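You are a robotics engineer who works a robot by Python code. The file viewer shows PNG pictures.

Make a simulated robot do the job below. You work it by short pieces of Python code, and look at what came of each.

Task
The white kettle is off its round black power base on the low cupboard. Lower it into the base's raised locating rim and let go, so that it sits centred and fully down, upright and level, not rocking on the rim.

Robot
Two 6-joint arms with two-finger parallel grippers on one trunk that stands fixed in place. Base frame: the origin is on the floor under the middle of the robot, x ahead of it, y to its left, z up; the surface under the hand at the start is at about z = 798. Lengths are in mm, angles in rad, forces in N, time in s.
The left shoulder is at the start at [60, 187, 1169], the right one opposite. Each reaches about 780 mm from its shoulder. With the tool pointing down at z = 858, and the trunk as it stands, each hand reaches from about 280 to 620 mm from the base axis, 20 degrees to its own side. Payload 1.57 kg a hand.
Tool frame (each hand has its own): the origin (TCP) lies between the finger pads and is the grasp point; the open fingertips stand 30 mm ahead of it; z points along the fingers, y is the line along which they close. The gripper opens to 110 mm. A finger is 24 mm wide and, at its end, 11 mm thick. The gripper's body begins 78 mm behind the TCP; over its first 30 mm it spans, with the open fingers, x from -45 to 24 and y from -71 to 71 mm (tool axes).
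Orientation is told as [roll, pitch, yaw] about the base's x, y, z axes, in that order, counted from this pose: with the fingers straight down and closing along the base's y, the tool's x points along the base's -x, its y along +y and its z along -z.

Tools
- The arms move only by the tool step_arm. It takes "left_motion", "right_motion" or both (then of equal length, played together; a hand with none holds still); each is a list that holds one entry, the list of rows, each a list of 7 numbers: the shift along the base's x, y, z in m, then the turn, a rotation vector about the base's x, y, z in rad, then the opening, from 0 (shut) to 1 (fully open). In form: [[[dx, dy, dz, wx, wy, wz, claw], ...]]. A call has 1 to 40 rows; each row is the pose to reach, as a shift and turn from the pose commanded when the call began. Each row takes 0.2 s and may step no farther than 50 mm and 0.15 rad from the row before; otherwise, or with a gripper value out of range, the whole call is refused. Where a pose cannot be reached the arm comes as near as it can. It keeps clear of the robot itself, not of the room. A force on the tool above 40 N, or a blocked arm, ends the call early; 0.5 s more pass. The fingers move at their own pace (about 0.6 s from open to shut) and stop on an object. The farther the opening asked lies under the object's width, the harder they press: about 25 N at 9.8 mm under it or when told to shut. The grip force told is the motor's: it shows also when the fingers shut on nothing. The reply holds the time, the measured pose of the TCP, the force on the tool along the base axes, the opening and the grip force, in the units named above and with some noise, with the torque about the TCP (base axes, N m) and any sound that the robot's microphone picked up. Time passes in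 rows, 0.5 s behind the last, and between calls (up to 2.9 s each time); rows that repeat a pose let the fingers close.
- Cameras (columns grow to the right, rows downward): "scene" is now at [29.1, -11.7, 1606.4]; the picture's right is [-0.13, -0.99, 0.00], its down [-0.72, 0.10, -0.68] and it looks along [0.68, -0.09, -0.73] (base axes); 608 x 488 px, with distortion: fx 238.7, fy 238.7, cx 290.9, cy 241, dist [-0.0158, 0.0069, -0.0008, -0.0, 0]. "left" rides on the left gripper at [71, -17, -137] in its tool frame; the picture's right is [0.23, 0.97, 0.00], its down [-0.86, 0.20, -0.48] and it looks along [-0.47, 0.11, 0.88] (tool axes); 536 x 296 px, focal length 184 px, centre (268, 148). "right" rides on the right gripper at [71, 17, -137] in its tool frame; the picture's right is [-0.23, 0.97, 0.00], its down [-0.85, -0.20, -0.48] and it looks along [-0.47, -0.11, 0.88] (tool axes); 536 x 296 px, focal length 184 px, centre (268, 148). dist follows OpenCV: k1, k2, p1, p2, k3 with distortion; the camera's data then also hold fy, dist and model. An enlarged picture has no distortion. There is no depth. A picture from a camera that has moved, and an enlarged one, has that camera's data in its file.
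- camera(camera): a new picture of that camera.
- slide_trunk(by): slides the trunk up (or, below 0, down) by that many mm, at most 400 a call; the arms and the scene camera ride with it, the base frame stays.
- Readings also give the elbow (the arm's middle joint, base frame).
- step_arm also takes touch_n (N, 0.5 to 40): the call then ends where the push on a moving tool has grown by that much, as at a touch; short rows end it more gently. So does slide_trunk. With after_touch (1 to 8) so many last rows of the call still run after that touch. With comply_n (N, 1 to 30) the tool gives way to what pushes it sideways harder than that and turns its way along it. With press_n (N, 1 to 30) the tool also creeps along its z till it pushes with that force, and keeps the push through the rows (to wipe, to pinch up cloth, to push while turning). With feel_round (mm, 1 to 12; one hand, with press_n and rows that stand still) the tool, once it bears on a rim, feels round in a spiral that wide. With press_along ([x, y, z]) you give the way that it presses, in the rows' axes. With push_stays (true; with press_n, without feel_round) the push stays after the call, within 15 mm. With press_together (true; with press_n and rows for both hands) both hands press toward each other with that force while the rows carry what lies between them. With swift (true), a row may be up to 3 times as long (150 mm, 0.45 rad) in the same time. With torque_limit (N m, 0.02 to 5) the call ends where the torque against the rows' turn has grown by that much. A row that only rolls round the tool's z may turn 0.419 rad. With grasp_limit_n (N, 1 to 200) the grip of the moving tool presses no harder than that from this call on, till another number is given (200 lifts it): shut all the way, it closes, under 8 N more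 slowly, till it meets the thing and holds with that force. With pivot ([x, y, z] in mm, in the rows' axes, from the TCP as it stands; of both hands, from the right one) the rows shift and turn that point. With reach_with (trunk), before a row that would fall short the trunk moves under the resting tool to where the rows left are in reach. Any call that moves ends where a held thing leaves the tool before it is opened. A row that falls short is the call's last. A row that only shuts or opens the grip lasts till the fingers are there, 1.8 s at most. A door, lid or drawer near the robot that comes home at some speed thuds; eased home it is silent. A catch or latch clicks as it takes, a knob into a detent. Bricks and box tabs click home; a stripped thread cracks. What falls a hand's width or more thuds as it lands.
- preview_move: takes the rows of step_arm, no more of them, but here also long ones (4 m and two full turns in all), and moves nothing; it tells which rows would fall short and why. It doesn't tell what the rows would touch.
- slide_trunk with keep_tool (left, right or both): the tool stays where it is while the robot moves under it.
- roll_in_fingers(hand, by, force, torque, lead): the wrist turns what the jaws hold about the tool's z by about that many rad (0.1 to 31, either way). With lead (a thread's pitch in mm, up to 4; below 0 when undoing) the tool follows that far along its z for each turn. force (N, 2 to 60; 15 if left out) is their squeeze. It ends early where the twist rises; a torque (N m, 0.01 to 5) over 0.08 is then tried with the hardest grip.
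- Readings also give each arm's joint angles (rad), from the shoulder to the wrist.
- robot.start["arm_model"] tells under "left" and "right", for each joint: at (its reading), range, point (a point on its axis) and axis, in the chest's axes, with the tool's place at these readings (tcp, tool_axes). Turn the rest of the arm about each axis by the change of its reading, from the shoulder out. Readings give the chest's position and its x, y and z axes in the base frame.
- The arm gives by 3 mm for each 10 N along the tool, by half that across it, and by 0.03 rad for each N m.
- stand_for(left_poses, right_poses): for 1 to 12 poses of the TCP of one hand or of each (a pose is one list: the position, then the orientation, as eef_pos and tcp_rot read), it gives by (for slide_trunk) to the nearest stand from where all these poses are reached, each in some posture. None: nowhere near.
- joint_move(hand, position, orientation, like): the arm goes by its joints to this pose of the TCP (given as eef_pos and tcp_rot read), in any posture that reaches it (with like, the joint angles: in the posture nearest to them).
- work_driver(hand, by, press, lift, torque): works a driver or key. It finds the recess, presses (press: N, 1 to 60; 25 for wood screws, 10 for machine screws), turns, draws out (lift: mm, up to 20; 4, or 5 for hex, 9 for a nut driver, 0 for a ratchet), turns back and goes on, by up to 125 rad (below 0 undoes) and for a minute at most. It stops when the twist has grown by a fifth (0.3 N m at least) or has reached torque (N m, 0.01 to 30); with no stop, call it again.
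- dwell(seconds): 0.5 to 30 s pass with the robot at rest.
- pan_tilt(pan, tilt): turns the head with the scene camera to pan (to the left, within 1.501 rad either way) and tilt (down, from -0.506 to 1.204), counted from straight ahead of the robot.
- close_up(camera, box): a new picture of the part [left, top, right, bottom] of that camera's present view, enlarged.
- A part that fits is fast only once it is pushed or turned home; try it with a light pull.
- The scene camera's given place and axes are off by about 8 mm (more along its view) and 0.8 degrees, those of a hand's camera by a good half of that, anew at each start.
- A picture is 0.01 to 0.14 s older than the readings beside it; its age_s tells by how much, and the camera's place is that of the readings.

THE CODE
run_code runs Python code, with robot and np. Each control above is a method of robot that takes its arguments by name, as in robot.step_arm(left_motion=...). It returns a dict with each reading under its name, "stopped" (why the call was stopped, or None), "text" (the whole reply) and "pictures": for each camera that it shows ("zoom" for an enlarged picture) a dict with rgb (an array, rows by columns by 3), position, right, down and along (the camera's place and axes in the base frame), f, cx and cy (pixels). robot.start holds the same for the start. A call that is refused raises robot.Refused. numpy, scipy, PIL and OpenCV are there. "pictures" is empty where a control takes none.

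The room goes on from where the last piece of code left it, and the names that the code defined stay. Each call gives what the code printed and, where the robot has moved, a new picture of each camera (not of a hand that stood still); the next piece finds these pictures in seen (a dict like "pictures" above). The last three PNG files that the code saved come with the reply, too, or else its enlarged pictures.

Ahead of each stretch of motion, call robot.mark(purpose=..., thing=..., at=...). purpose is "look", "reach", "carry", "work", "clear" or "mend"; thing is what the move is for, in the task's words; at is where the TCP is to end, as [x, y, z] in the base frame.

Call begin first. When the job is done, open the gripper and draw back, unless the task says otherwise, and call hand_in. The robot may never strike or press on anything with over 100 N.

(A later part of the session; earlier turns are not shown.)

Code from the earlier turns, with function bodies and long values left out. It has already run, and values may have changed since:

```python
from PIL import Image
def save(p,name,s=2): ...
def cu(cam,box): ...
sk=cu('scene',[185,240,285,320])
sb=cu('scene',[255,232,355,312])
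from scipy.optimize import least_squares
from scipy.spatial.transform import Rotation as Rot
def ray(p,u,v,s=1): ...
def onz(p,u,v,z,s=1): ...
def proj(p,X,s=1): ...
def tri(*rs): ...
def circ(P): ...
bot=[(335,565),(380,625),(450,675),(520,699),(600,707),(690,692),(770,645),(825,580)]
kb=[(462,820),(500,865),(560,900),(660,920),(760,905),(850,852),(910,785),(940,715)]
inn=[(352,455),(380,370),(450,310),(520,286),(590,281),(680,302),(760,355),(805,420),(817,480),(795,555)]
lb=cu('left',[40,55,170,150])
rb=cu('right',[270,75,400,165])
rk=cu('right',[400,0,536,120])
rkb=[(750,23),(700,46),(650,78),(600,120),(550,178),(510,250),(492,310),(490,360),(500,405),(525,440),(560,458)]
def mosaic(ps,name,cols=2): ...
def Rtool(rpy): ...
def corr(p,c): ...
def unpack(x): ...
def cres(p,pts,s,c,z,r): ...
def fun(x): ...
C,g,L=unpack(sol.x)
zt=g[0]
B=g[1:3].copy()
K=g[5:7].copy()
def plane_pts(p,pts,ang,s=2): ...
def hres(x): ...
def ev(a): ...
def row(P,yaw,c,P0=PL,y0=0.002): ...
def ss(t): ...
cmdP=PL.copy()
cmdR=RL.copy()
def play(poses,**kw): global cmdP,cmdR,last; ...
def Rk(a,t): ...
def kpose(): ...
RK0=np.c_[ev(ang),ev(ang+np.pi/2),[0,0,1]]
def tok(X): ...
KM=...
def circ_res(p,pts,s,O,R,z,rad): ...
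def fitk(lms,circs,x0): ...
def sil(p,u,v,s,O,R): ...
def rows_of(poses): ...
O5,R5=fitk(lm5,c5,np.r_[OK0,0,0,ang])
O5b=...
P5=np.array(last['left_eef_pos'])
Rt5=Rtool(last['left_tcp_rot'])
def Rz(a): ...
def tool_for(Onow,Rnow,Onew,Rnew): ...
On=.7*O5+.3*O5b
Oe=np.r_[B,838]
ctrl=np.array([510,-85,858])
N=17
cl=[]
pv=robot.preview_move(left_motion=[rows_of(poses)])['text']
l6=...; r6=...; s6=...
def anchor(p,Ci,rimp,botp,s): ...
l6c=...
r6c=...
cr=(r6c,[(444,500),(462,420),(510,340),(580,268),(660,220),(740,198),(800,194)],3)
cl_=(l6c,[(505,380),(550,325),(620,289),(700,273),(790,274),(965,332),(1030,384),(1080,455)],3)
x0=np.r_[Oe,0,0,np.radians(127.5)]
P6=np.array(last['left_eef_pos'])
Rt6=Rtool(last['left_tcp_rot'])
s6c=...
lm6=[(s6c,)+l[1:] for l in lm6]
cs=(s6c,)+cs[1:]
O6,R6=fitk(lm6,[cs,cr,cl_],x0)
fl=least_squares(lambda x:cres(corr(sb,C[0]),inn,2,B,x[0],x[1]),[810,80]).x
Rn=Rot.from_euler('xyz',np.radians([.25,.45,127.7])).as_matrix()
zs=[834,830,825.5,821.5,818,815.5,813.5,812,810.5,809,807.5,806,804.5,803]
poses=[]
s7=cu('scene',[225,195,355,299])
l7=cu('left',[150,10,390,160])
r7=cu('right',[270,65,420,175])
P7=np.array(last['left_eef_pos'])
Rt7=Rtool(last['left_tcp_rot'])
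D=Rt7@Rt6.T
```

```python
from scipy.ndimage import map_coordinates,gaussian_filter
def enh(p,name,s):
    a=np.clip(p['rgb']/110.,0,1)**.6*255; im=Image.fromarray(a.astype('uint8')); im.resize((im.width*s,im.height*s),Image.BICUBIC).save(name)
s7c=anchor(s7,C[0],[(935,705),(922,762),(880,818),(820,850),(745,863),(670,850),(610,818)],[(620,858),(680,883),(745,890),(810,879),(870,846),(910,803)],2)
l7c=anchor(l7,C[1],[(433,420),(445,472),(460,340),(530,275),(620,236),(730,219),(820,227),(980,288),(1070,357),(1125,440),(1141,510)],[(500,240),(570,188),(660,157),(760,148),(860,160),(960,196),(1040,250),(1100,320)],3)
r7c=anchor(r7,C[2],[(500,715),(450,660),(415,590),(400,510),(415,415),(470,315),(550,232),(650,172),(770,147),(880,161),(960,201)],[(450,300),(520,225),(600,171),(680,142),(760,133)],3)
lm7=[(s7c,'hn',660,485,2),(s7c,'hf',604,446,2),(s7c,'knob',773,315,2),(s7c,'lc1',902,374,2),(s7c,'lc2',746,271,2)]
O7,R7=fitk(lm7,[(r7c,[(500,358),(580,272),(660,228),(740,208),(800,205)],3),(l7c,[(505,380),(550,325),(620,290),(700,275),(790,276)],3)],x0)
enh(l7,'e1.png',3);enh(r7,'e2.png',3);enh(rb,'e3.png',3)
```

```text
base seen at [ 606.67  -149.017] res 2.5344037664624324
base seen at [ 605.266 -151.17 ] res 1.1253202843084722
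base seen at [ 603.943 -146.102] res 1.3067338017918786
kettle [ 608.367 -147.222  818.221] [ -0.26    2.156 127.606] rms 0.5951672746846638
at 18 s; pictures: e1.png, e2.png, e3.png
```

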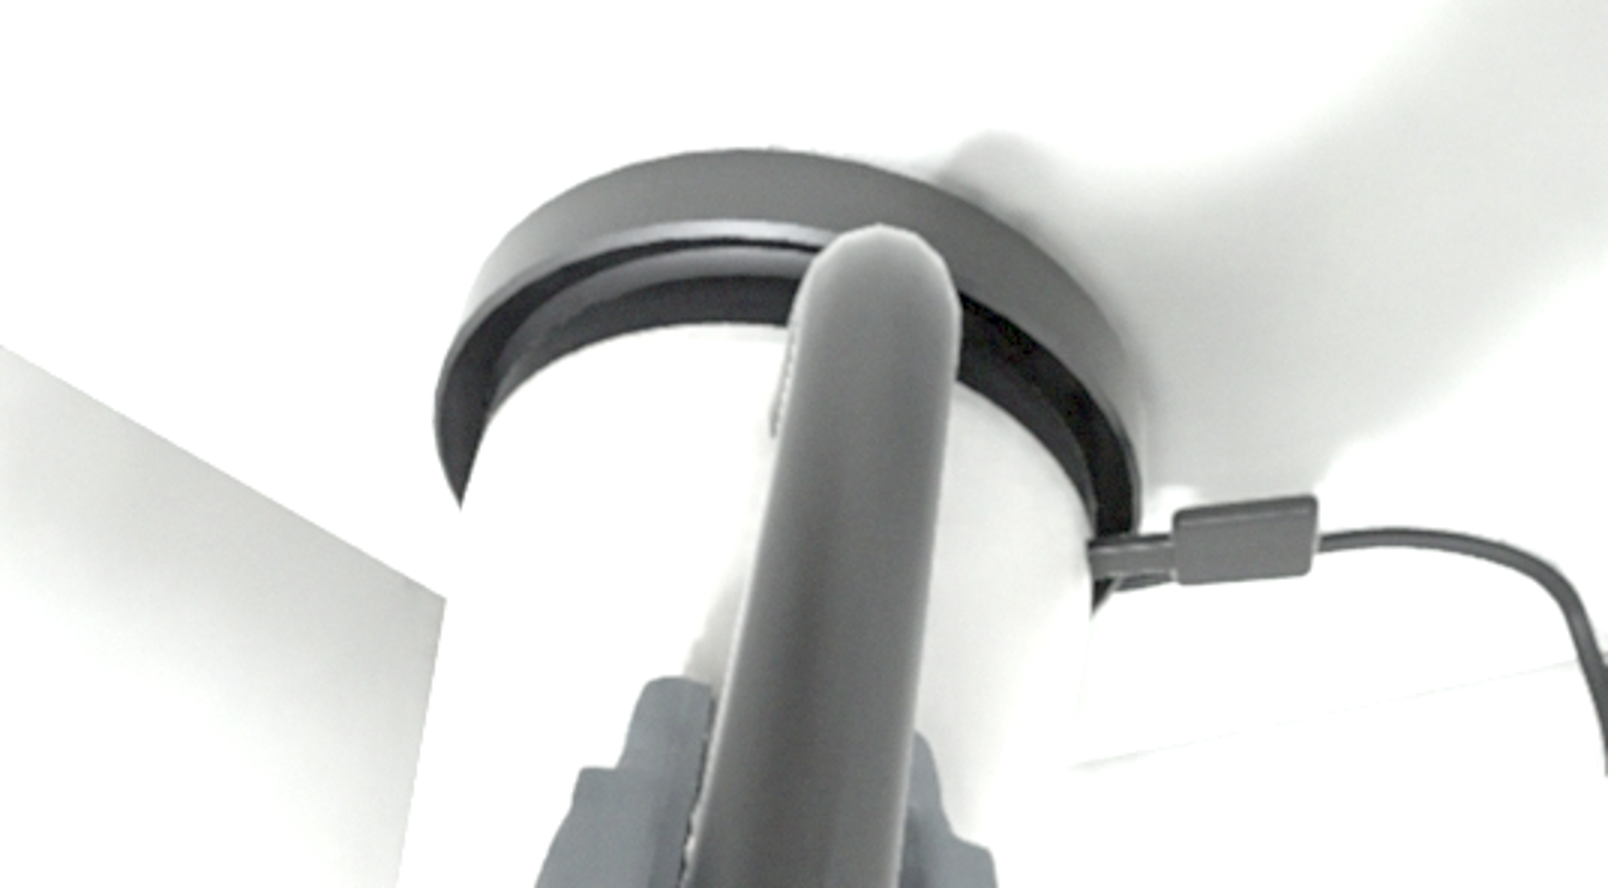

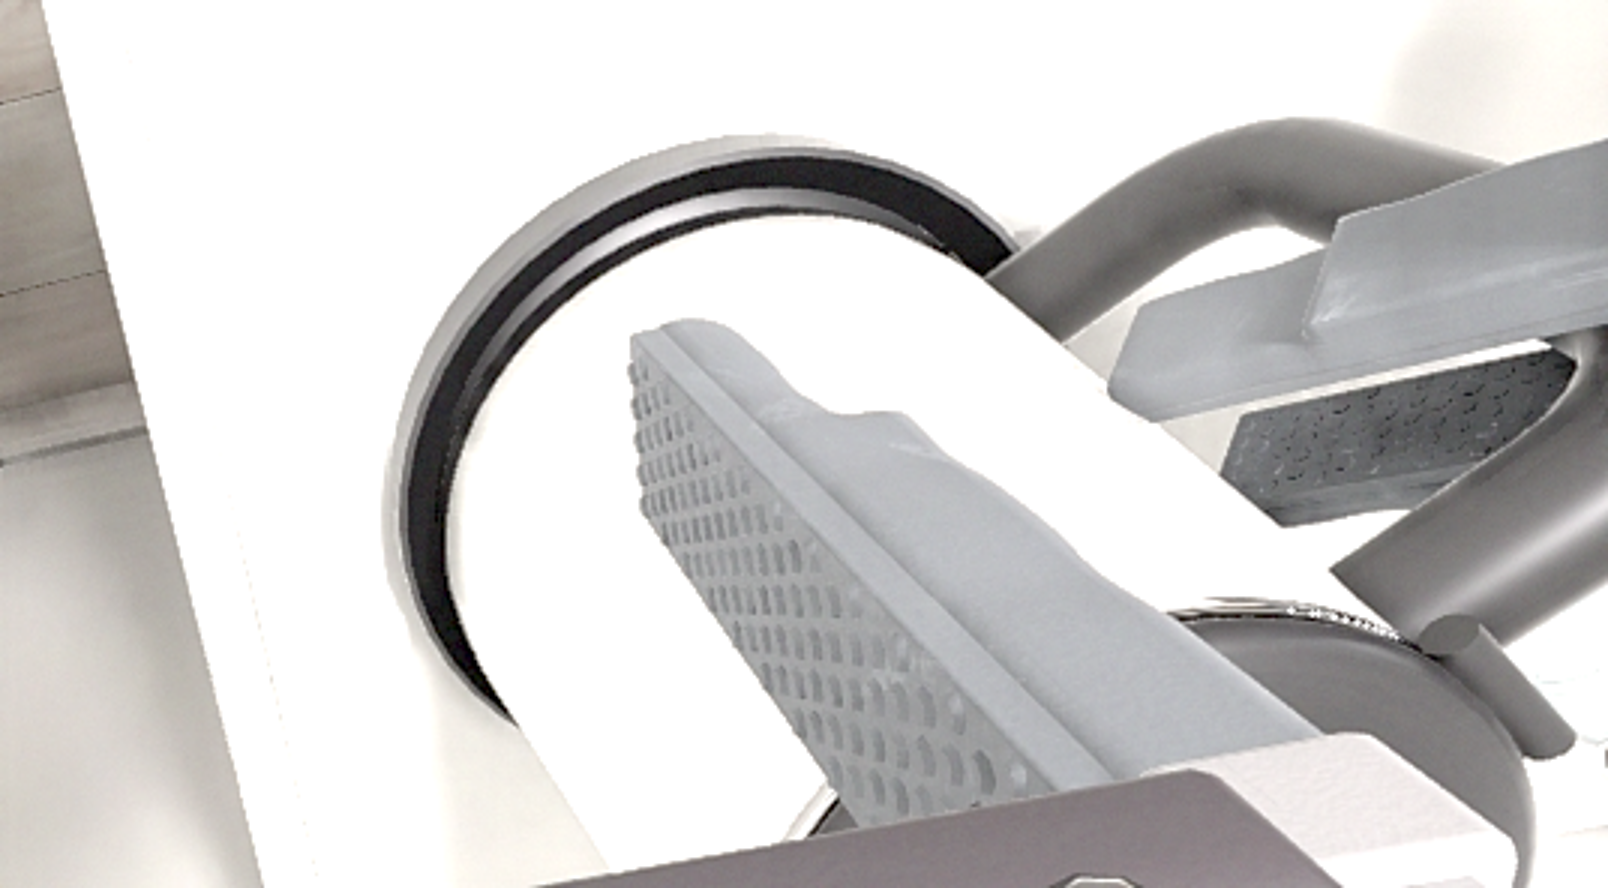

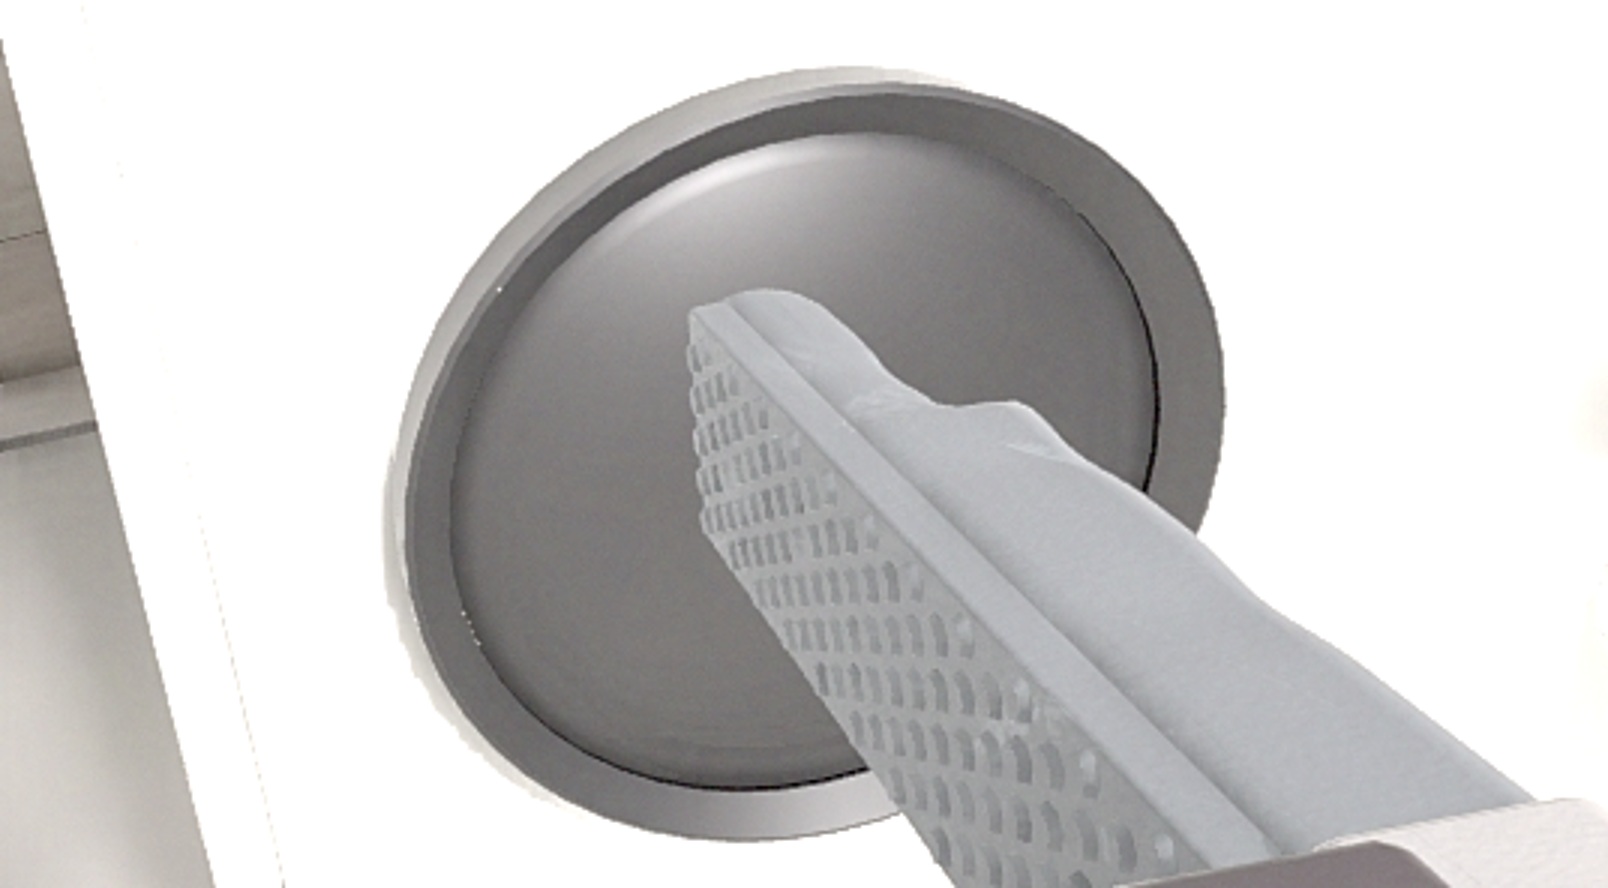

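```python
def snap(p,pts,s,sign=0,w=3.0,dens=3):
    P=(np.array(pts,float)+.5)/s-.5; I=gaussian_filter(p['rgb'].astype(float).mean(2),.8)
    from scipy.interpolate import CubicSpline
    t=np.r_[0,np.cumsum(np.linalg.norm(np.diff(P,axis=0),axis=1))];cs_=CubicSpline(t,P);out=[]
    for tt in np.linspace(0,t[-1],len(P)*dens):
        q=cs_(tt);tg=cs_(tt,1);tg/=np.linalg.norm(tg);n=np.array([-tg[1],tg[0]]);k=np.arange(-w,w+.01,.1)
        pr=np.mean([map_coordinates(I,(q+a*tg+k[:,None]*n)[:,::-1].T,order=3) for a in(-2,-1,0,1,2)],0);gr=np.gradient(pr)
        j=np.argmax(np.abs(gr) if sign==0 else sign*gr)
        if 0<j<len(k)-1: out.append(q+k[j]*n)
    return np.array(out)
E={} # name -> list of (view, points); points run left to right, sign = brightness change toward the right-hand side of travel
def add(n,v,p,pts,s,sign=0,w=2.5): E.setdefault(n,[]).append((v,p,snap(p,pts,s,sign,w)))
add('bot','l7',l7,[(500,240),(570,188),(660,157),(760,148),(860,160),(920,178)],3,-1)
add('top','l7',l7,[(458,503),(445,472),(433,420),(440,375)],3,-1)
add('top','l7',l7,[(620,236),(680,222),(730,219),(820,227)],3,1)
add('top','l7',l7,[(1133,458),(1139,485),(1141,520)],3,-1)
add('crest','l7',l7,[(460,355),(490,318),(530,290),(620,251),(730,237),(815,245)],3,-1,2)
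add('crest','l7',l7,[(968,294),(1020,326),(1070,370),(1105,417)],3,-1,2)
add('inner','l7',l7,[(540,308),(580,281),(620,265),(680,250),(740,247),(805,252)],3,1,2)
add('foot7','l7',l7,[(550,325),(620,290),(700,275),(790,276)],3,-1)
add('white7','l7',l7,[(500,402),(540,367),(600,340),(690,324),(780,326)],3,1)
add('white7','l7',l7,[(965,387),(1010,419),(1050,463),(1080,510)],3,1)
add('bot','r7',r7,[(450,300),(520,225),(600,171),(680,142),(760,133)],3,-1)
add('top','r7',r7,[(500,715),(450,660),(425,615)],3,-1)
add('top','r7',r7,[(900,166),(950,192),(995,226)],3,-1)
add('crest','r7',r7,[(420,590),(407,510),(422,418),(477,320),(555,240),(652,180),(770,154),(880,168),(955,205)],3,-1,2)
add('inner','r7',r7,[(510,317),(570,255),(650,208),(740,188),(820,190),(860,200)],3,1,2)
add('foot7','r7',r7,[(535,312),(580,270),(660,226),(740,208),(800,205),(850,211)],3,-1,2)
add('white7','r7',r7,[(450,580),(447,510),(465,430),(510,352),(580,285),(660,238),(740,217),(810,214),(870,224)],3,1)
add('bot','s7',s7,[(620,858),(680,883),(745,890),(810,879),(870,846),(910,803)],2,1)
add('top','s7',s7,[(930,745),(935,705),(930,670),(918,640)],2,1)
add('crest','s7',s7,[(640,830),(690,851),(745,858),(800,851),(850,830),(890,795)],2,1,2)
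add('white7','s7',s7,[(620,783),(680,812),(745,822),(810,809),(860,782),(895,742)],2,-1)
add('top','r0',rb,[(580,548),(500,561),(420,550),(345,510),(305,465)],2,-1)
add('top','r0',rb,[(670,66),(715,87),(770,135),(805,195),(817,265),(803,340)],2,-1)
add('bot','r0',rb,[(480,275),(560,195),(650,128),(750,83),(850,67)],3,-1)
add('inner','r0',rb,[(560,262),(640,197),(730,153),(830,132),(920,137)],3,1,2)
add('inner','r0',rb,[(850,775),(760,791),(660,781),(570,743),(520,702)],3,-1,1.5)
add('inner','r0',rb,[(1100,235),(1140,305),(1160,395),(1150,480)],3,-1,1.5)
add('top','s0',sb,[(322,480),(323,425),(340,375),(390,310)],2,-1)
add('top','s0',sb,[(430,282),(490,256),(580,245),(680,262),(770,315),(830,390),(851,470)],2,-1)
add('bot','s0',sb,bot[1:-1],2,1)
add('inner','s0',sb,[(380,370),(450,310),(520,285),(590,280),(680,301),(760,354)],2,-1,1.5)
add('foot0','s0',sk,kb[1:-1],2,1); add('white0','s0',sk,[(500,847),(560,882),(660,901),(760,885),(850,832),(905,770)],2,-1)
add('foot0','r0',rk,rkb[1:-1],2,1); add('white0','r0',rk,[(700,59),(650,96),(600,146),(555,207),(525,275),(514,345),(523,405),(548,443)],2,-1)
add('top','l0',lb,[(670,531),(590,541),(490,522),(400,480),(320,415),(262,340),(228,265),(218,190),(230,135),(270,85),(330,57)],2,-1)
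views=['s0','r0','l0','s7','r7','l7'];ci={'s':0,'l':1,'r':2}
def cr2(p,P,O,R,z,rad):
    d=p['along']+np.outer((P[:,0]-p['cx'])/p['f'],p['right'])+np.outer((P[:,1]-p['cy'])/p['f'],p['down'])
    o=R.T@(p['position']-O);d=d@R;X=o+d*((z-o[2])/d[:,2])[:,None];return np.hypot(X[:,0],X[:,1])-rad
def vcam(v,p,V):
    q=corr(p,C[ci[v[0]]]);q['position']=q['position']+V[views.index(v)];return q
def f2(x,show=False):
    rb_,h2,r3_,h3,r4_,h4,rf,rw,hw=x[:9];k0=x[9:11];O=x[11:14];R=Rot.from_euler('xyz',x[14:17]).as_matrix();V=x[17:].reshape(-1,3);I=np.eye(3);OB=np.r_[B,zt]
    M={'bot':(OB,I,0,rb_),'top':(OB,I,h2,rb_),'crest':(OB,I,h3,r3_),'inner':(OB,I,h4,r4_),'foot7':(O,R,0,rf),'white7':(O,R,hw,rw),'foot0':(np.r_[k0,zt],I,0,rf),'white0':(np.r_[k0,zt],I,hw,rw)}
    r=[V.ravel()/3,(V[0]-V[3])/.7,(V[1]-V[4])/.7]
    for n in E:
        for v,p,P in E[n]:
            e=cr2(vcam(v,p,V),P,*M[n]);r.append(e/.5)
            if show: print(n,v,len(e),round(e.mean(),2),round(e.std(),2),end=' | ')
    for _,n,u,v,s in lm7:
        o,d=ray(vcam('s7',s7,V),u,v,s);r.append(np.cross(O+R@(KM[n]+RK0.T@(np.r_[K-k0,0]+V[0]))-o,d)/1.)
    return np.concatenate(r)
so=least_squares(f2,np.r_[90,20,88,22,80,13,78.7,79,9,K,O7,0,.03,np.radians(127.6),np.zeros(18)],loss='soft_l1',x_scale='jac');f2(so.x,True)
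print('\nrb,h2,r3,h3,r4,h4,rf,rw,hw',so.x[:9],'\nk0',so.x[9:11],'O',so.x[11:14]-np.r_[B,zt],np.degrees(so.x[14:17]),'\n',so.x[17:].reshape(-1,3))
```

```text
bot l7 18 -0.03 0.07 | bot r7 15 0.01 0.07 | bot s7 18 0.09 0.07 | bot r0 5 0.01 0.03 | bot s0 18 0.02 0.08 | top l7 12 -0.03 0.11 | top l7 12 -0.11 0.05 | top l7 9 -0.02 0.05 | top r7 9 -0.04 0.07 | top r7 9 0.04 0.05 | top s7 12 0.04 0.05 | top r0 15 -0.03 0.08 | top r0 18 -0.05 0.05 | top s0 12 0.09 0.11 | top s0 21 0.02 0.16 | top l0 33 0.0 0.15 | crest l7 15 -0.05 0.1 | crest l7 12 0.08 0.07 | crest r7 20 -0.04 0.06 | crest s7 14 0.05 0.08 | inner l7 18 0.04 0.06 | inner r7 18 0.0 0.07 | inner r0 15 -0.15 0.09 | inner r0 15 0.05 0.15 | inner r0 12 0.09 0.08 | inner s0 15 -0.02 0.1 | foot7 l7 12 0.06 0.21 | foot7 r7 18 0.06 0.22 | white7 l7 15 0.07 0.14 | white7 l7 12 0.02 0.11 | white7 r7 27 0.02 0.1 | white7 s7 18 -0.14 0.07 | foot0 s0 18 0.02 0.11 | foot0 r0 22 -0.07 0.16 | white0 s0 15 -0.09 0.06 | white0 r0 24 0.08 0.05 | 
rb,h2,r3,h3,r4,h4,rf,rw,hw [90.267 19.724 88.208 21.303 79.283 13.593 78.171 78.839 14.443] 
k0 [517.962 104.292] O [ 2.527 -1.078 17.697] [  0.139   1.063 127.892] 
 [[ 0.491 -0.154 -1.241]
 [ 0.311  0.499 -0.704]
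 [-0.4    0.545  0.182]
 [ 0.452 -0.091 -1.265]
 [ 1.227 -0.958 -0.649]
 [ 1.138  2.783 -2.428]]
at 18 s; pictures: none, as the robot has not moved
```

```python
a3=np.radians(127.8); n3=ev(a3+np.pi/2); P0=cmdP.copy();Rc0=cmdR.copy(); dP=np.array([-2.0,0.5,-2.5]); N=5
robot.mark(purpose='carry',thing='white kettle',at=[float(v) for v in P0+dP])
r=play([(P0+dP*[ss(i/3),ss(i/3),ss(i/N)],Rot.from_rotvec(-np.radians(2.0)*ss(i/N)*n3).as_matrix()@Rc0,0) for i in range(1,N+1)])
s8=cu('scene',[225,195,355,299]); save(s8,'s8.png',2)
l8=cu('left',[150,10,390,160]); save(l8,'l8.png',3)
r8=cu('right',[270,65,420,175]); save(r8,'r8.png',3)
O7=so.x[11:14].copy();R7=Rot.from_euler('xyz',so.x[14:17]).as_matrix();geo=so.x[:9].copy();X7=so.x.copy()
P8=np.array(last['left_eef_pos']);Rt8=Rtool(last['left_tcp_rot'])
D=Rt8@Rt7.T;print('by arm',P8+D@(O7-P7)-np.r_[B,zt],np.degrees(Rot.from_matrix(D@R7).as_euler('xyz')))
```

```text
time: 18.9
left_eef_pos: [549.7, -72.7, 946.3]
left_tcp_rot: [0.001, -0.685, -0.92]
left_contact_force: [-1.5, 1.3, -3.5]
left_moment: [-0.07, -0.29, -0.03]
left_width: 24.0
left_grasp_force: 24.7
left_joint angles: [-0.339, 0.899, 0.0, 1.623, 1.518, 0.354, -1.986]
left_elbow: [291.5, 108.3, 1322.3]
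left joints allow a turn about the tool's z of: [1.222, -4.712]
chest position: [2.7, -0.4, 1167.7] 
stopped: None
by arm [ 0.821 -0.624 16.573] [  0.398   0.202 127.561]
at 19 s; pictures: scene, s8.png, l8.png, r8.png
```

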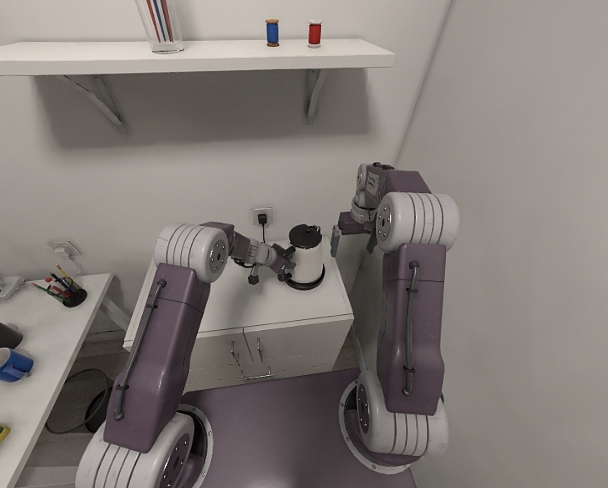

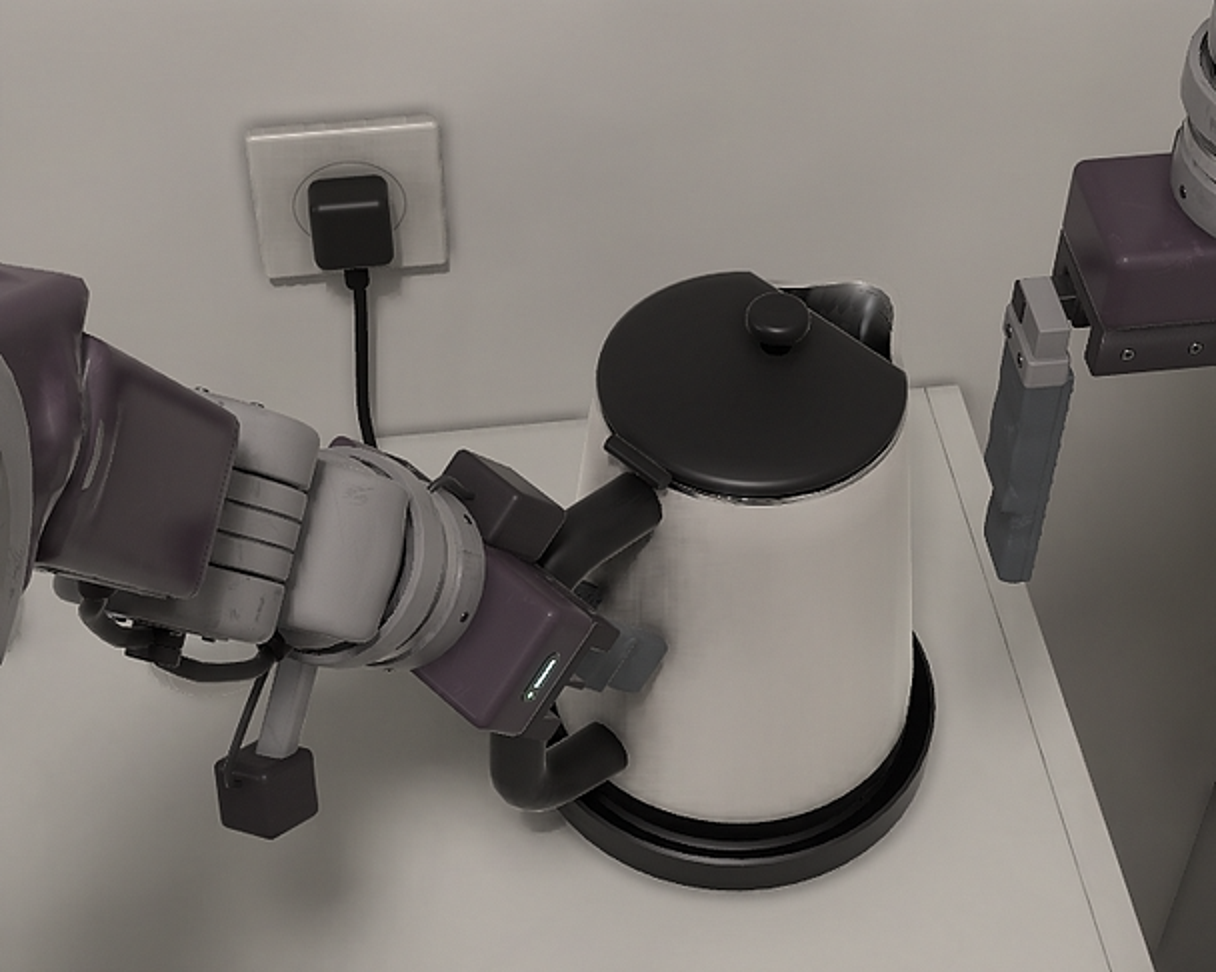

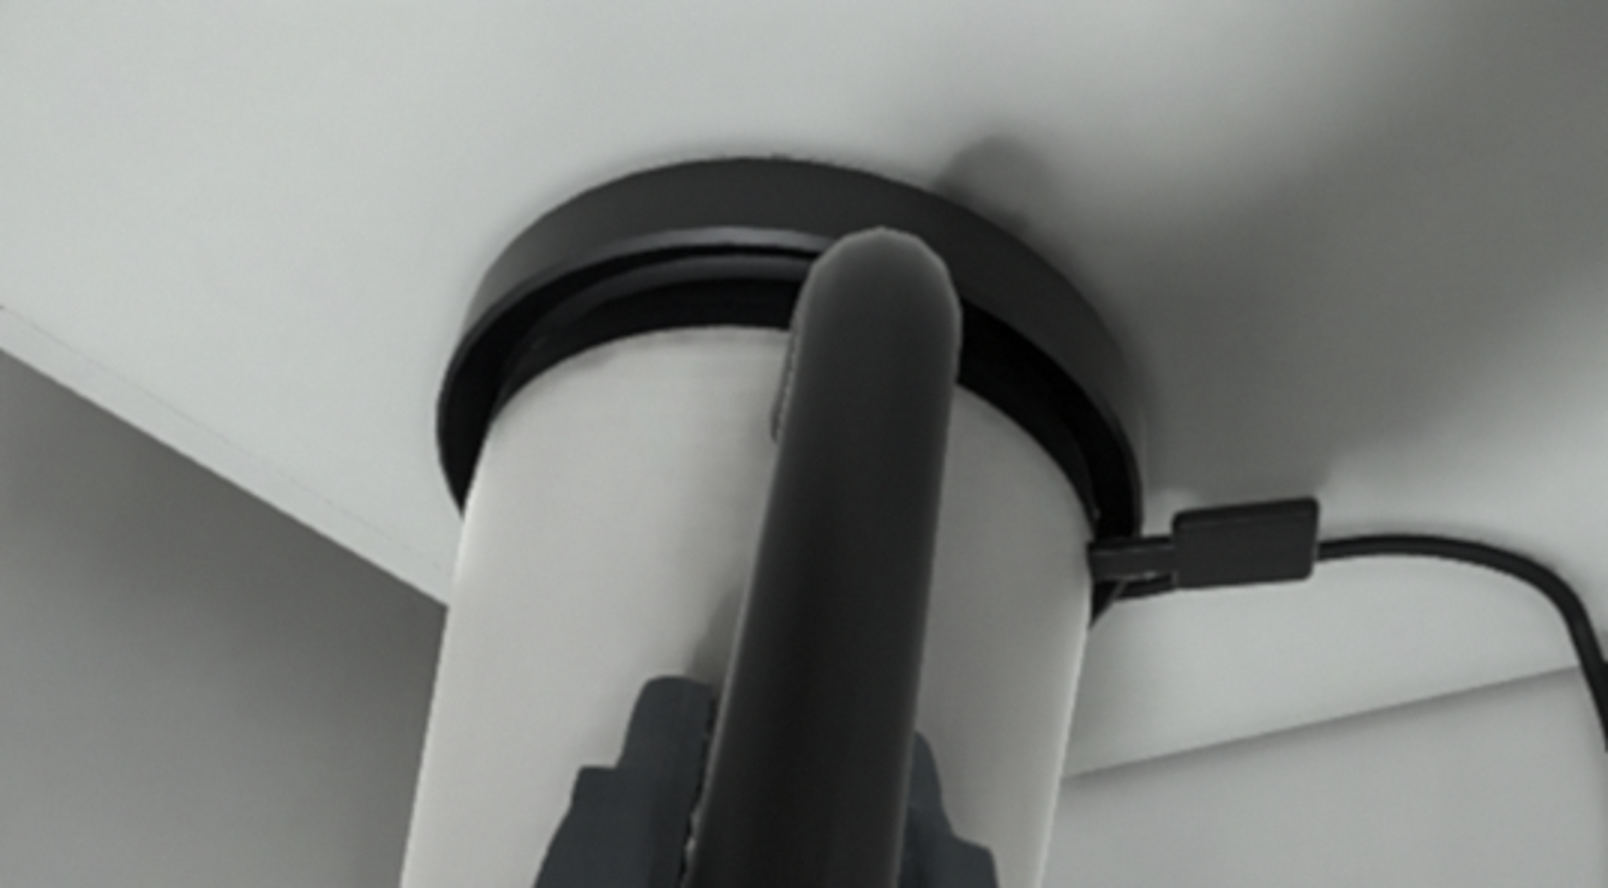

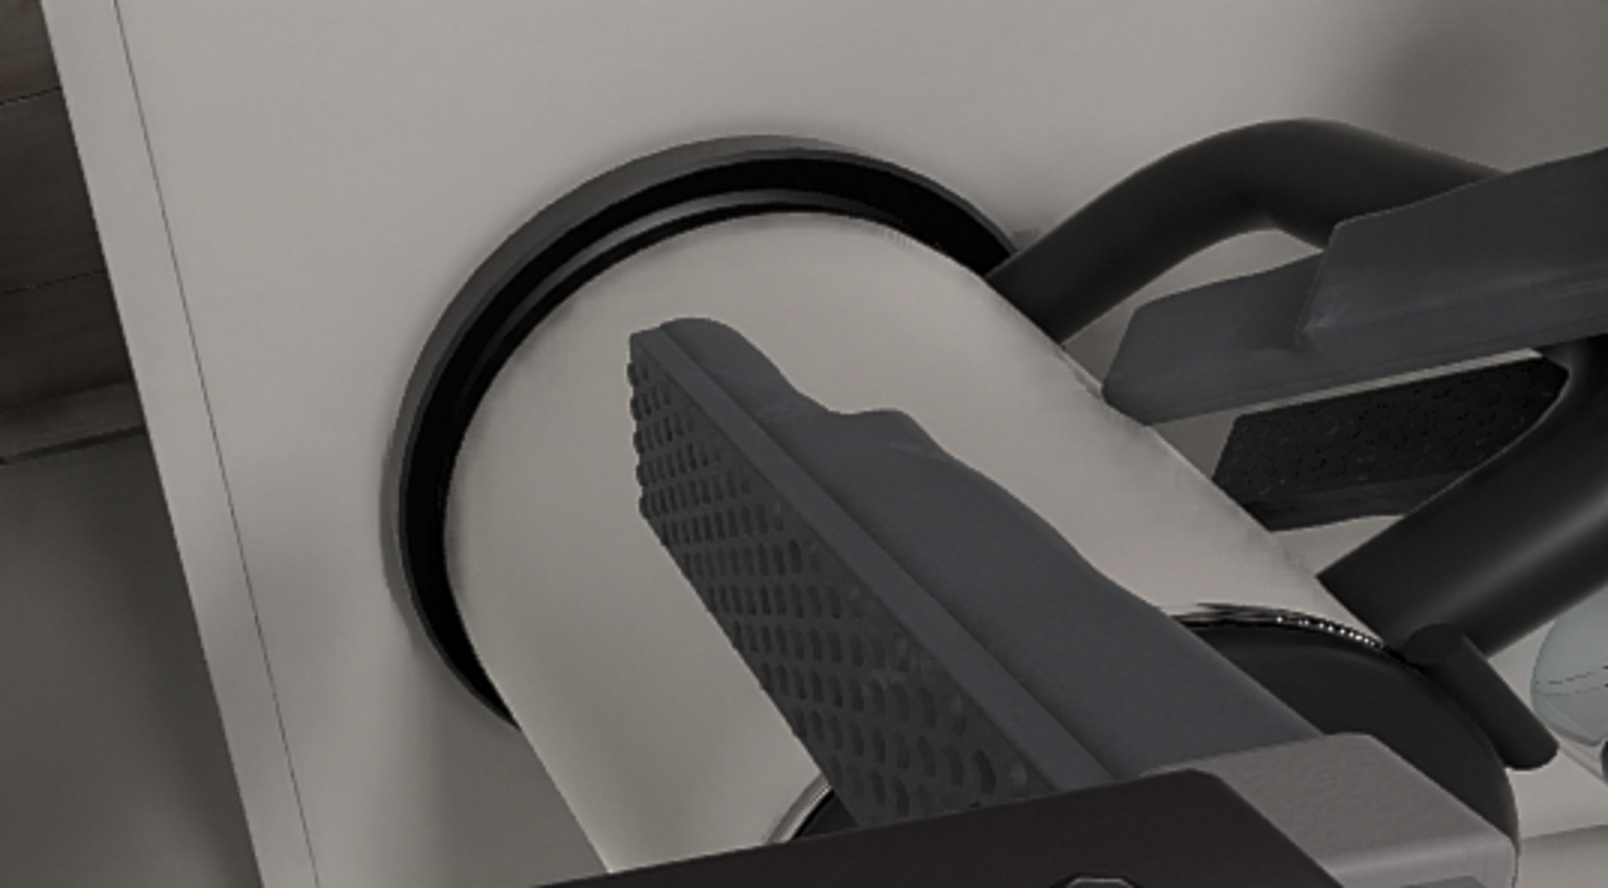

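```python
E7={n:list(v) for n,v in E.items()}
def models(x):
    rb_,h2,r3_,h3,r4_,h4,rf,rw,hw=x[:9];O=x[11:14];R=Rot.from_euler('xyz',x[14:17]).as_matrix();I=np.eye(3);OB=np.r_[B,zt]
    return {'bot':(OB,I,0,rb_),'top':(OB,I,h2,rb_),'crest':(OB,I,h3,r3_),'inner':(OB,I,h4,r4_),'foot7':(O,R,0,rf),'white7':(O,R,hw,rw)}
def edge_sign(p,P):
    I=gaussian_filter(p['rgb'].astype(float).mean(2),.8);tg=np.gradient(P,axis=0);tg/=np.linalg.norm(tg,axis=1)[:,None];n=np.c_[-tg[:,1],tg[:,0]]
    return np.sign(np.mean(map_coordinates(I,(P+.7*n)[:,::-1].T)-map_coordinates(I,(P-.7*n)[:,::-1].T)))
def track(pics,lms,xi):
    global E,lm7
    lm7=lms; x=xi.copy()
    for it in range(2):
        E={};M0=models(X7);M1=models(x)
        for n in E7:
            for v,p,P in E7[n]:
                if v[1]=='0': E.setdefault(n,[]).append((v,p,P));continue
                if v not in pics: continue
                q=vcam(v,p,X7[17:].reshape(-1,3));O,R,z,rad=M0[n];Y=[]
                for u,w in P[::2]:
                    o,d=ray(q,u,w);o=R.T@(o-O);d=R.T@d;Y.append(o+d*(z-o[2])/d[2])
                O,R,z,rad=M1[n];uv=proj(vcam(v,pics[v],x[17:].reshape(-1,3)),O+np.array(Y)@R.T)
                Q=snap(pics[v],uv,1,edge_sign(p,P),2.5,2)
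                if len(Q)>2:E.setdefault(n,[]).append((v,pics[v],Q))
        so=least_squares(f2,x,loss='soft_l1',x_scale='jac');x=so.x
    print('geo',x[:9],'\noffset',x[11:14]-np.r_[B,zt],'rpy',np.degrees(x[14:17]),'rms',np.sqrt(np.mean(so.fun**2)),len(so.fun));return x
xi=X7.copy();xi[11:14]=np.r_[B,zt]+[1,-.6,16.5];xi[14:16]=0
X8=track({'s7':s8,'r7':r8,'l7':l8},[(0,'hn',663,482,2),(0,'hf',608,443,2),(0,'knob',777,314,2),(0,'lc1',906,374,2),(0,'lc2',751,272,2)],xi)
```

```text
geo [90.315 19.714 88.243 21.285 79.326 13.594 78.229 78.911 14.424] 
offset [ 1.414 -0.68  16.723] rpy [  0.295   0.275 127.561] rms 0.2807557495228302 613
at 19 s; pictures: none, as the robot has not moved
```

```python
P0=cmdP.copy();Rc0=cmdR.copy();N=9;back=-140*Rc0[:,2]
poses=[(P0,Rc0,.55)]+[(P0+back*ss(i/N),Rc0,.55+.45*ss(i/N)) for i in range(1,N+1)]
pv=robot.preview_move(left_motion=[rows_of(poses)])['text'];print(pv)
if 'every row' in pv:
    robot.mark(purpose='clear',thing='white kettle',at=[float(v) for v in P0+back])
    r=play(poses)
    s9=cu('scene',[225,195,355,299]); save(s9,'s9.png',2)
    l9=cu('left',[190,80,350,230]); save(l9,'l9.png',3)
    r9=cu('right',[270,65,420,175]); save(r9,'r9.png',3)
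```

```text
every row is in reach
time: 22.1
left_eef_pos: [495.8, -5.6, 1053.0]
left_tcp_rot: [-0.001, -0.642, -0.919]
left_contact_force: [0.0, 0.9, -0.5]
left_moment: [-0.01, 0.01, 0.0]
left_width: 108.8
left_grasp_force: 0.1
left_joint angles: [-0.216, 0.466, 0.0, 1.923, 1.075, 0.456, -1.62]
left_elbow: [218.2, 155.3, 1407.8]
left joints allow a turn about the tool's z of: [1.396, -4.538]
chest position: [2.5, -0.2, 1167.7] 
stopped: None
at 22 s; pictures: scene, left, s9.png, l9.png, r9.png
```

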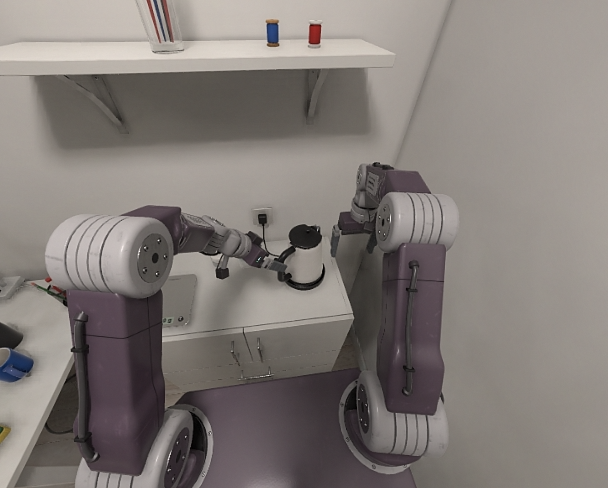

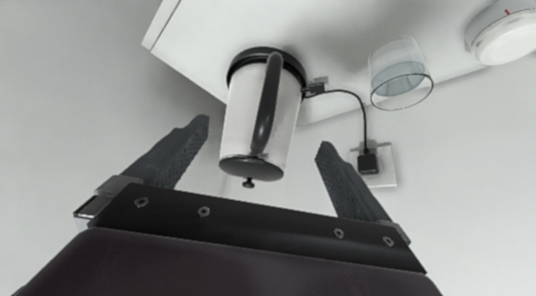

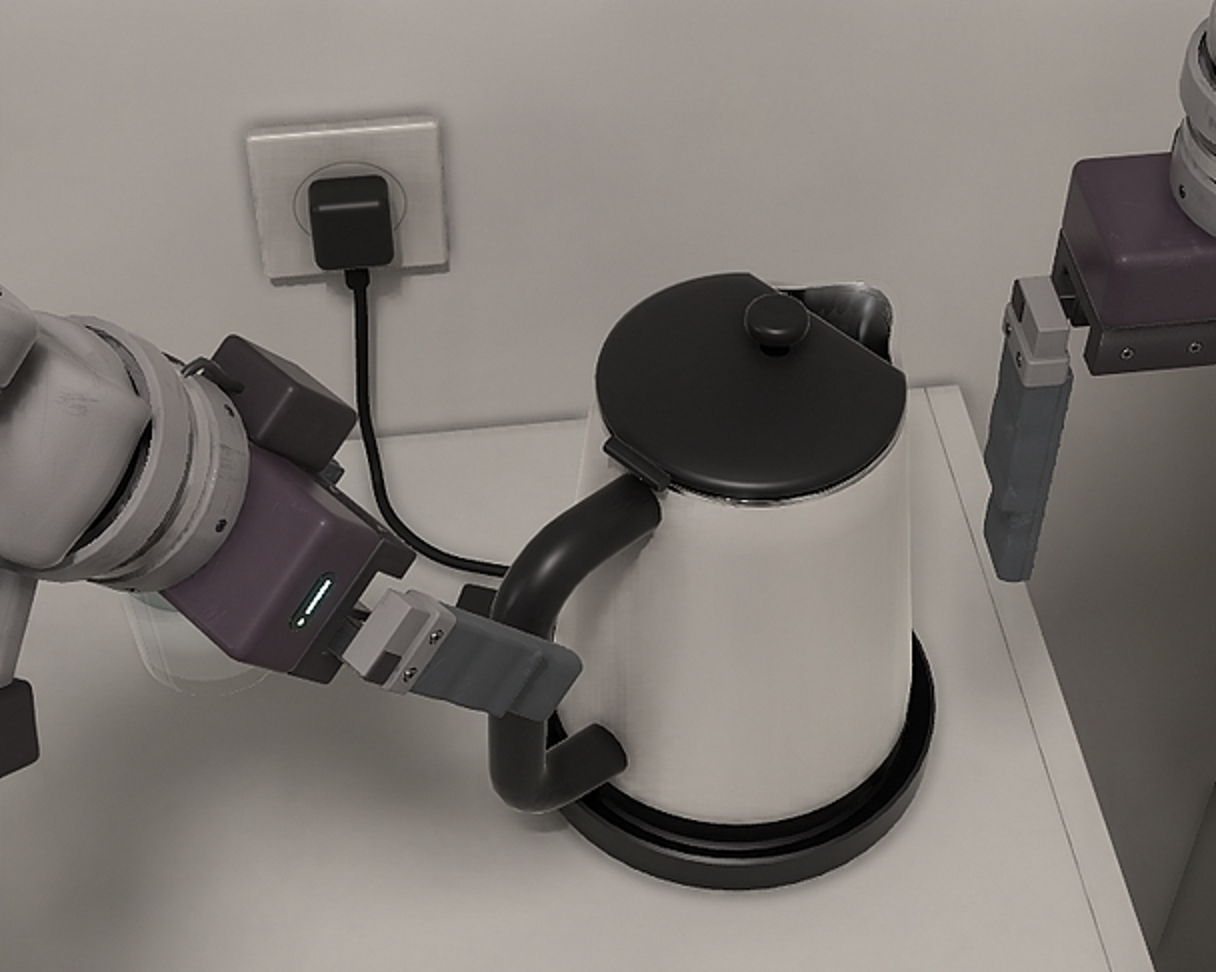

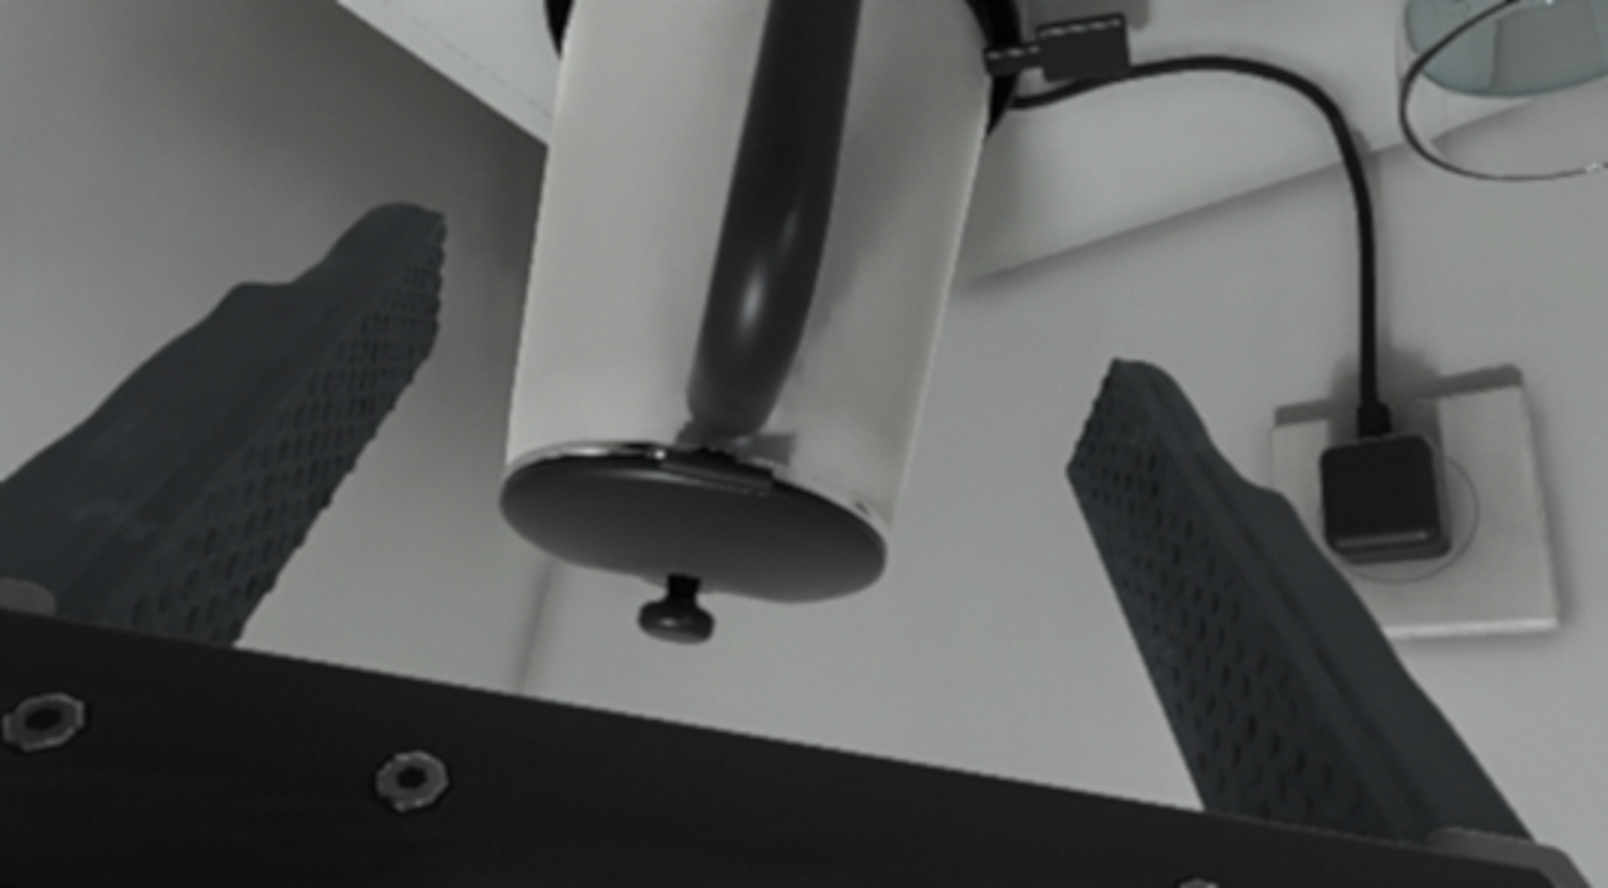

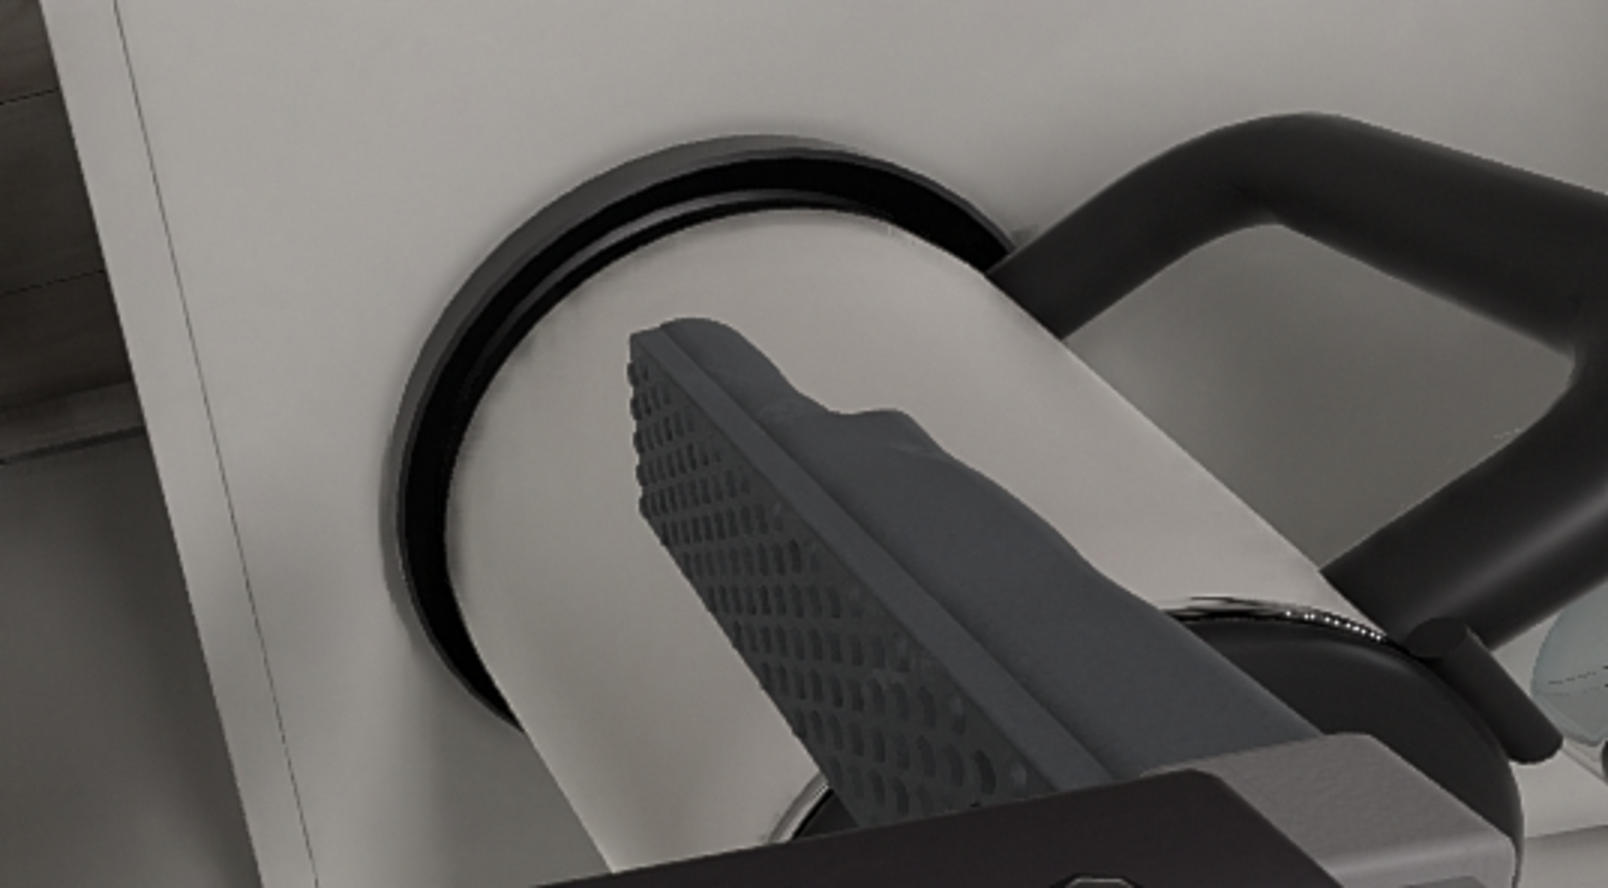

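```python
l10=cu('left',[200,35,345,115]); save(l10,'l10.png',3)
xi=X8.copy();xi[11]-=.8
X9=track({'s7':s9,'r7':r9,'l7':l10},[(0,'hn',663,484,2),(0,'hf',608,444,2),(0,'knob',776,315,2),(0,'lc1',905,374,2),(0,'lc2',750,273,2)],xi)
O9=X9[11:14];R9=Rot.from_euler('xyz',X9[14:17]).as_matrix()
print('switch corners if unchanged',proj(vcam('l7',l10,X9[17:].reshape(-1,3)),[O9+R9@tok(np.array(p)) for p in ([603,195.3,821.6],[583.8,210,821.5])],3))
```

```text
geo [90.32  19.726 88.196 21.154 79.32  13.636 78.188 78.885 14.456] 
offset [ 0.711 -0.142 16.623] rpy [  0.296   0.189 127.89 ] rms 0.2621991369479456 614
switch corners if unchanged [[1371.75   635.764]
 [1359.701  537.538]]
at 22 s; pictures: l10.png
```

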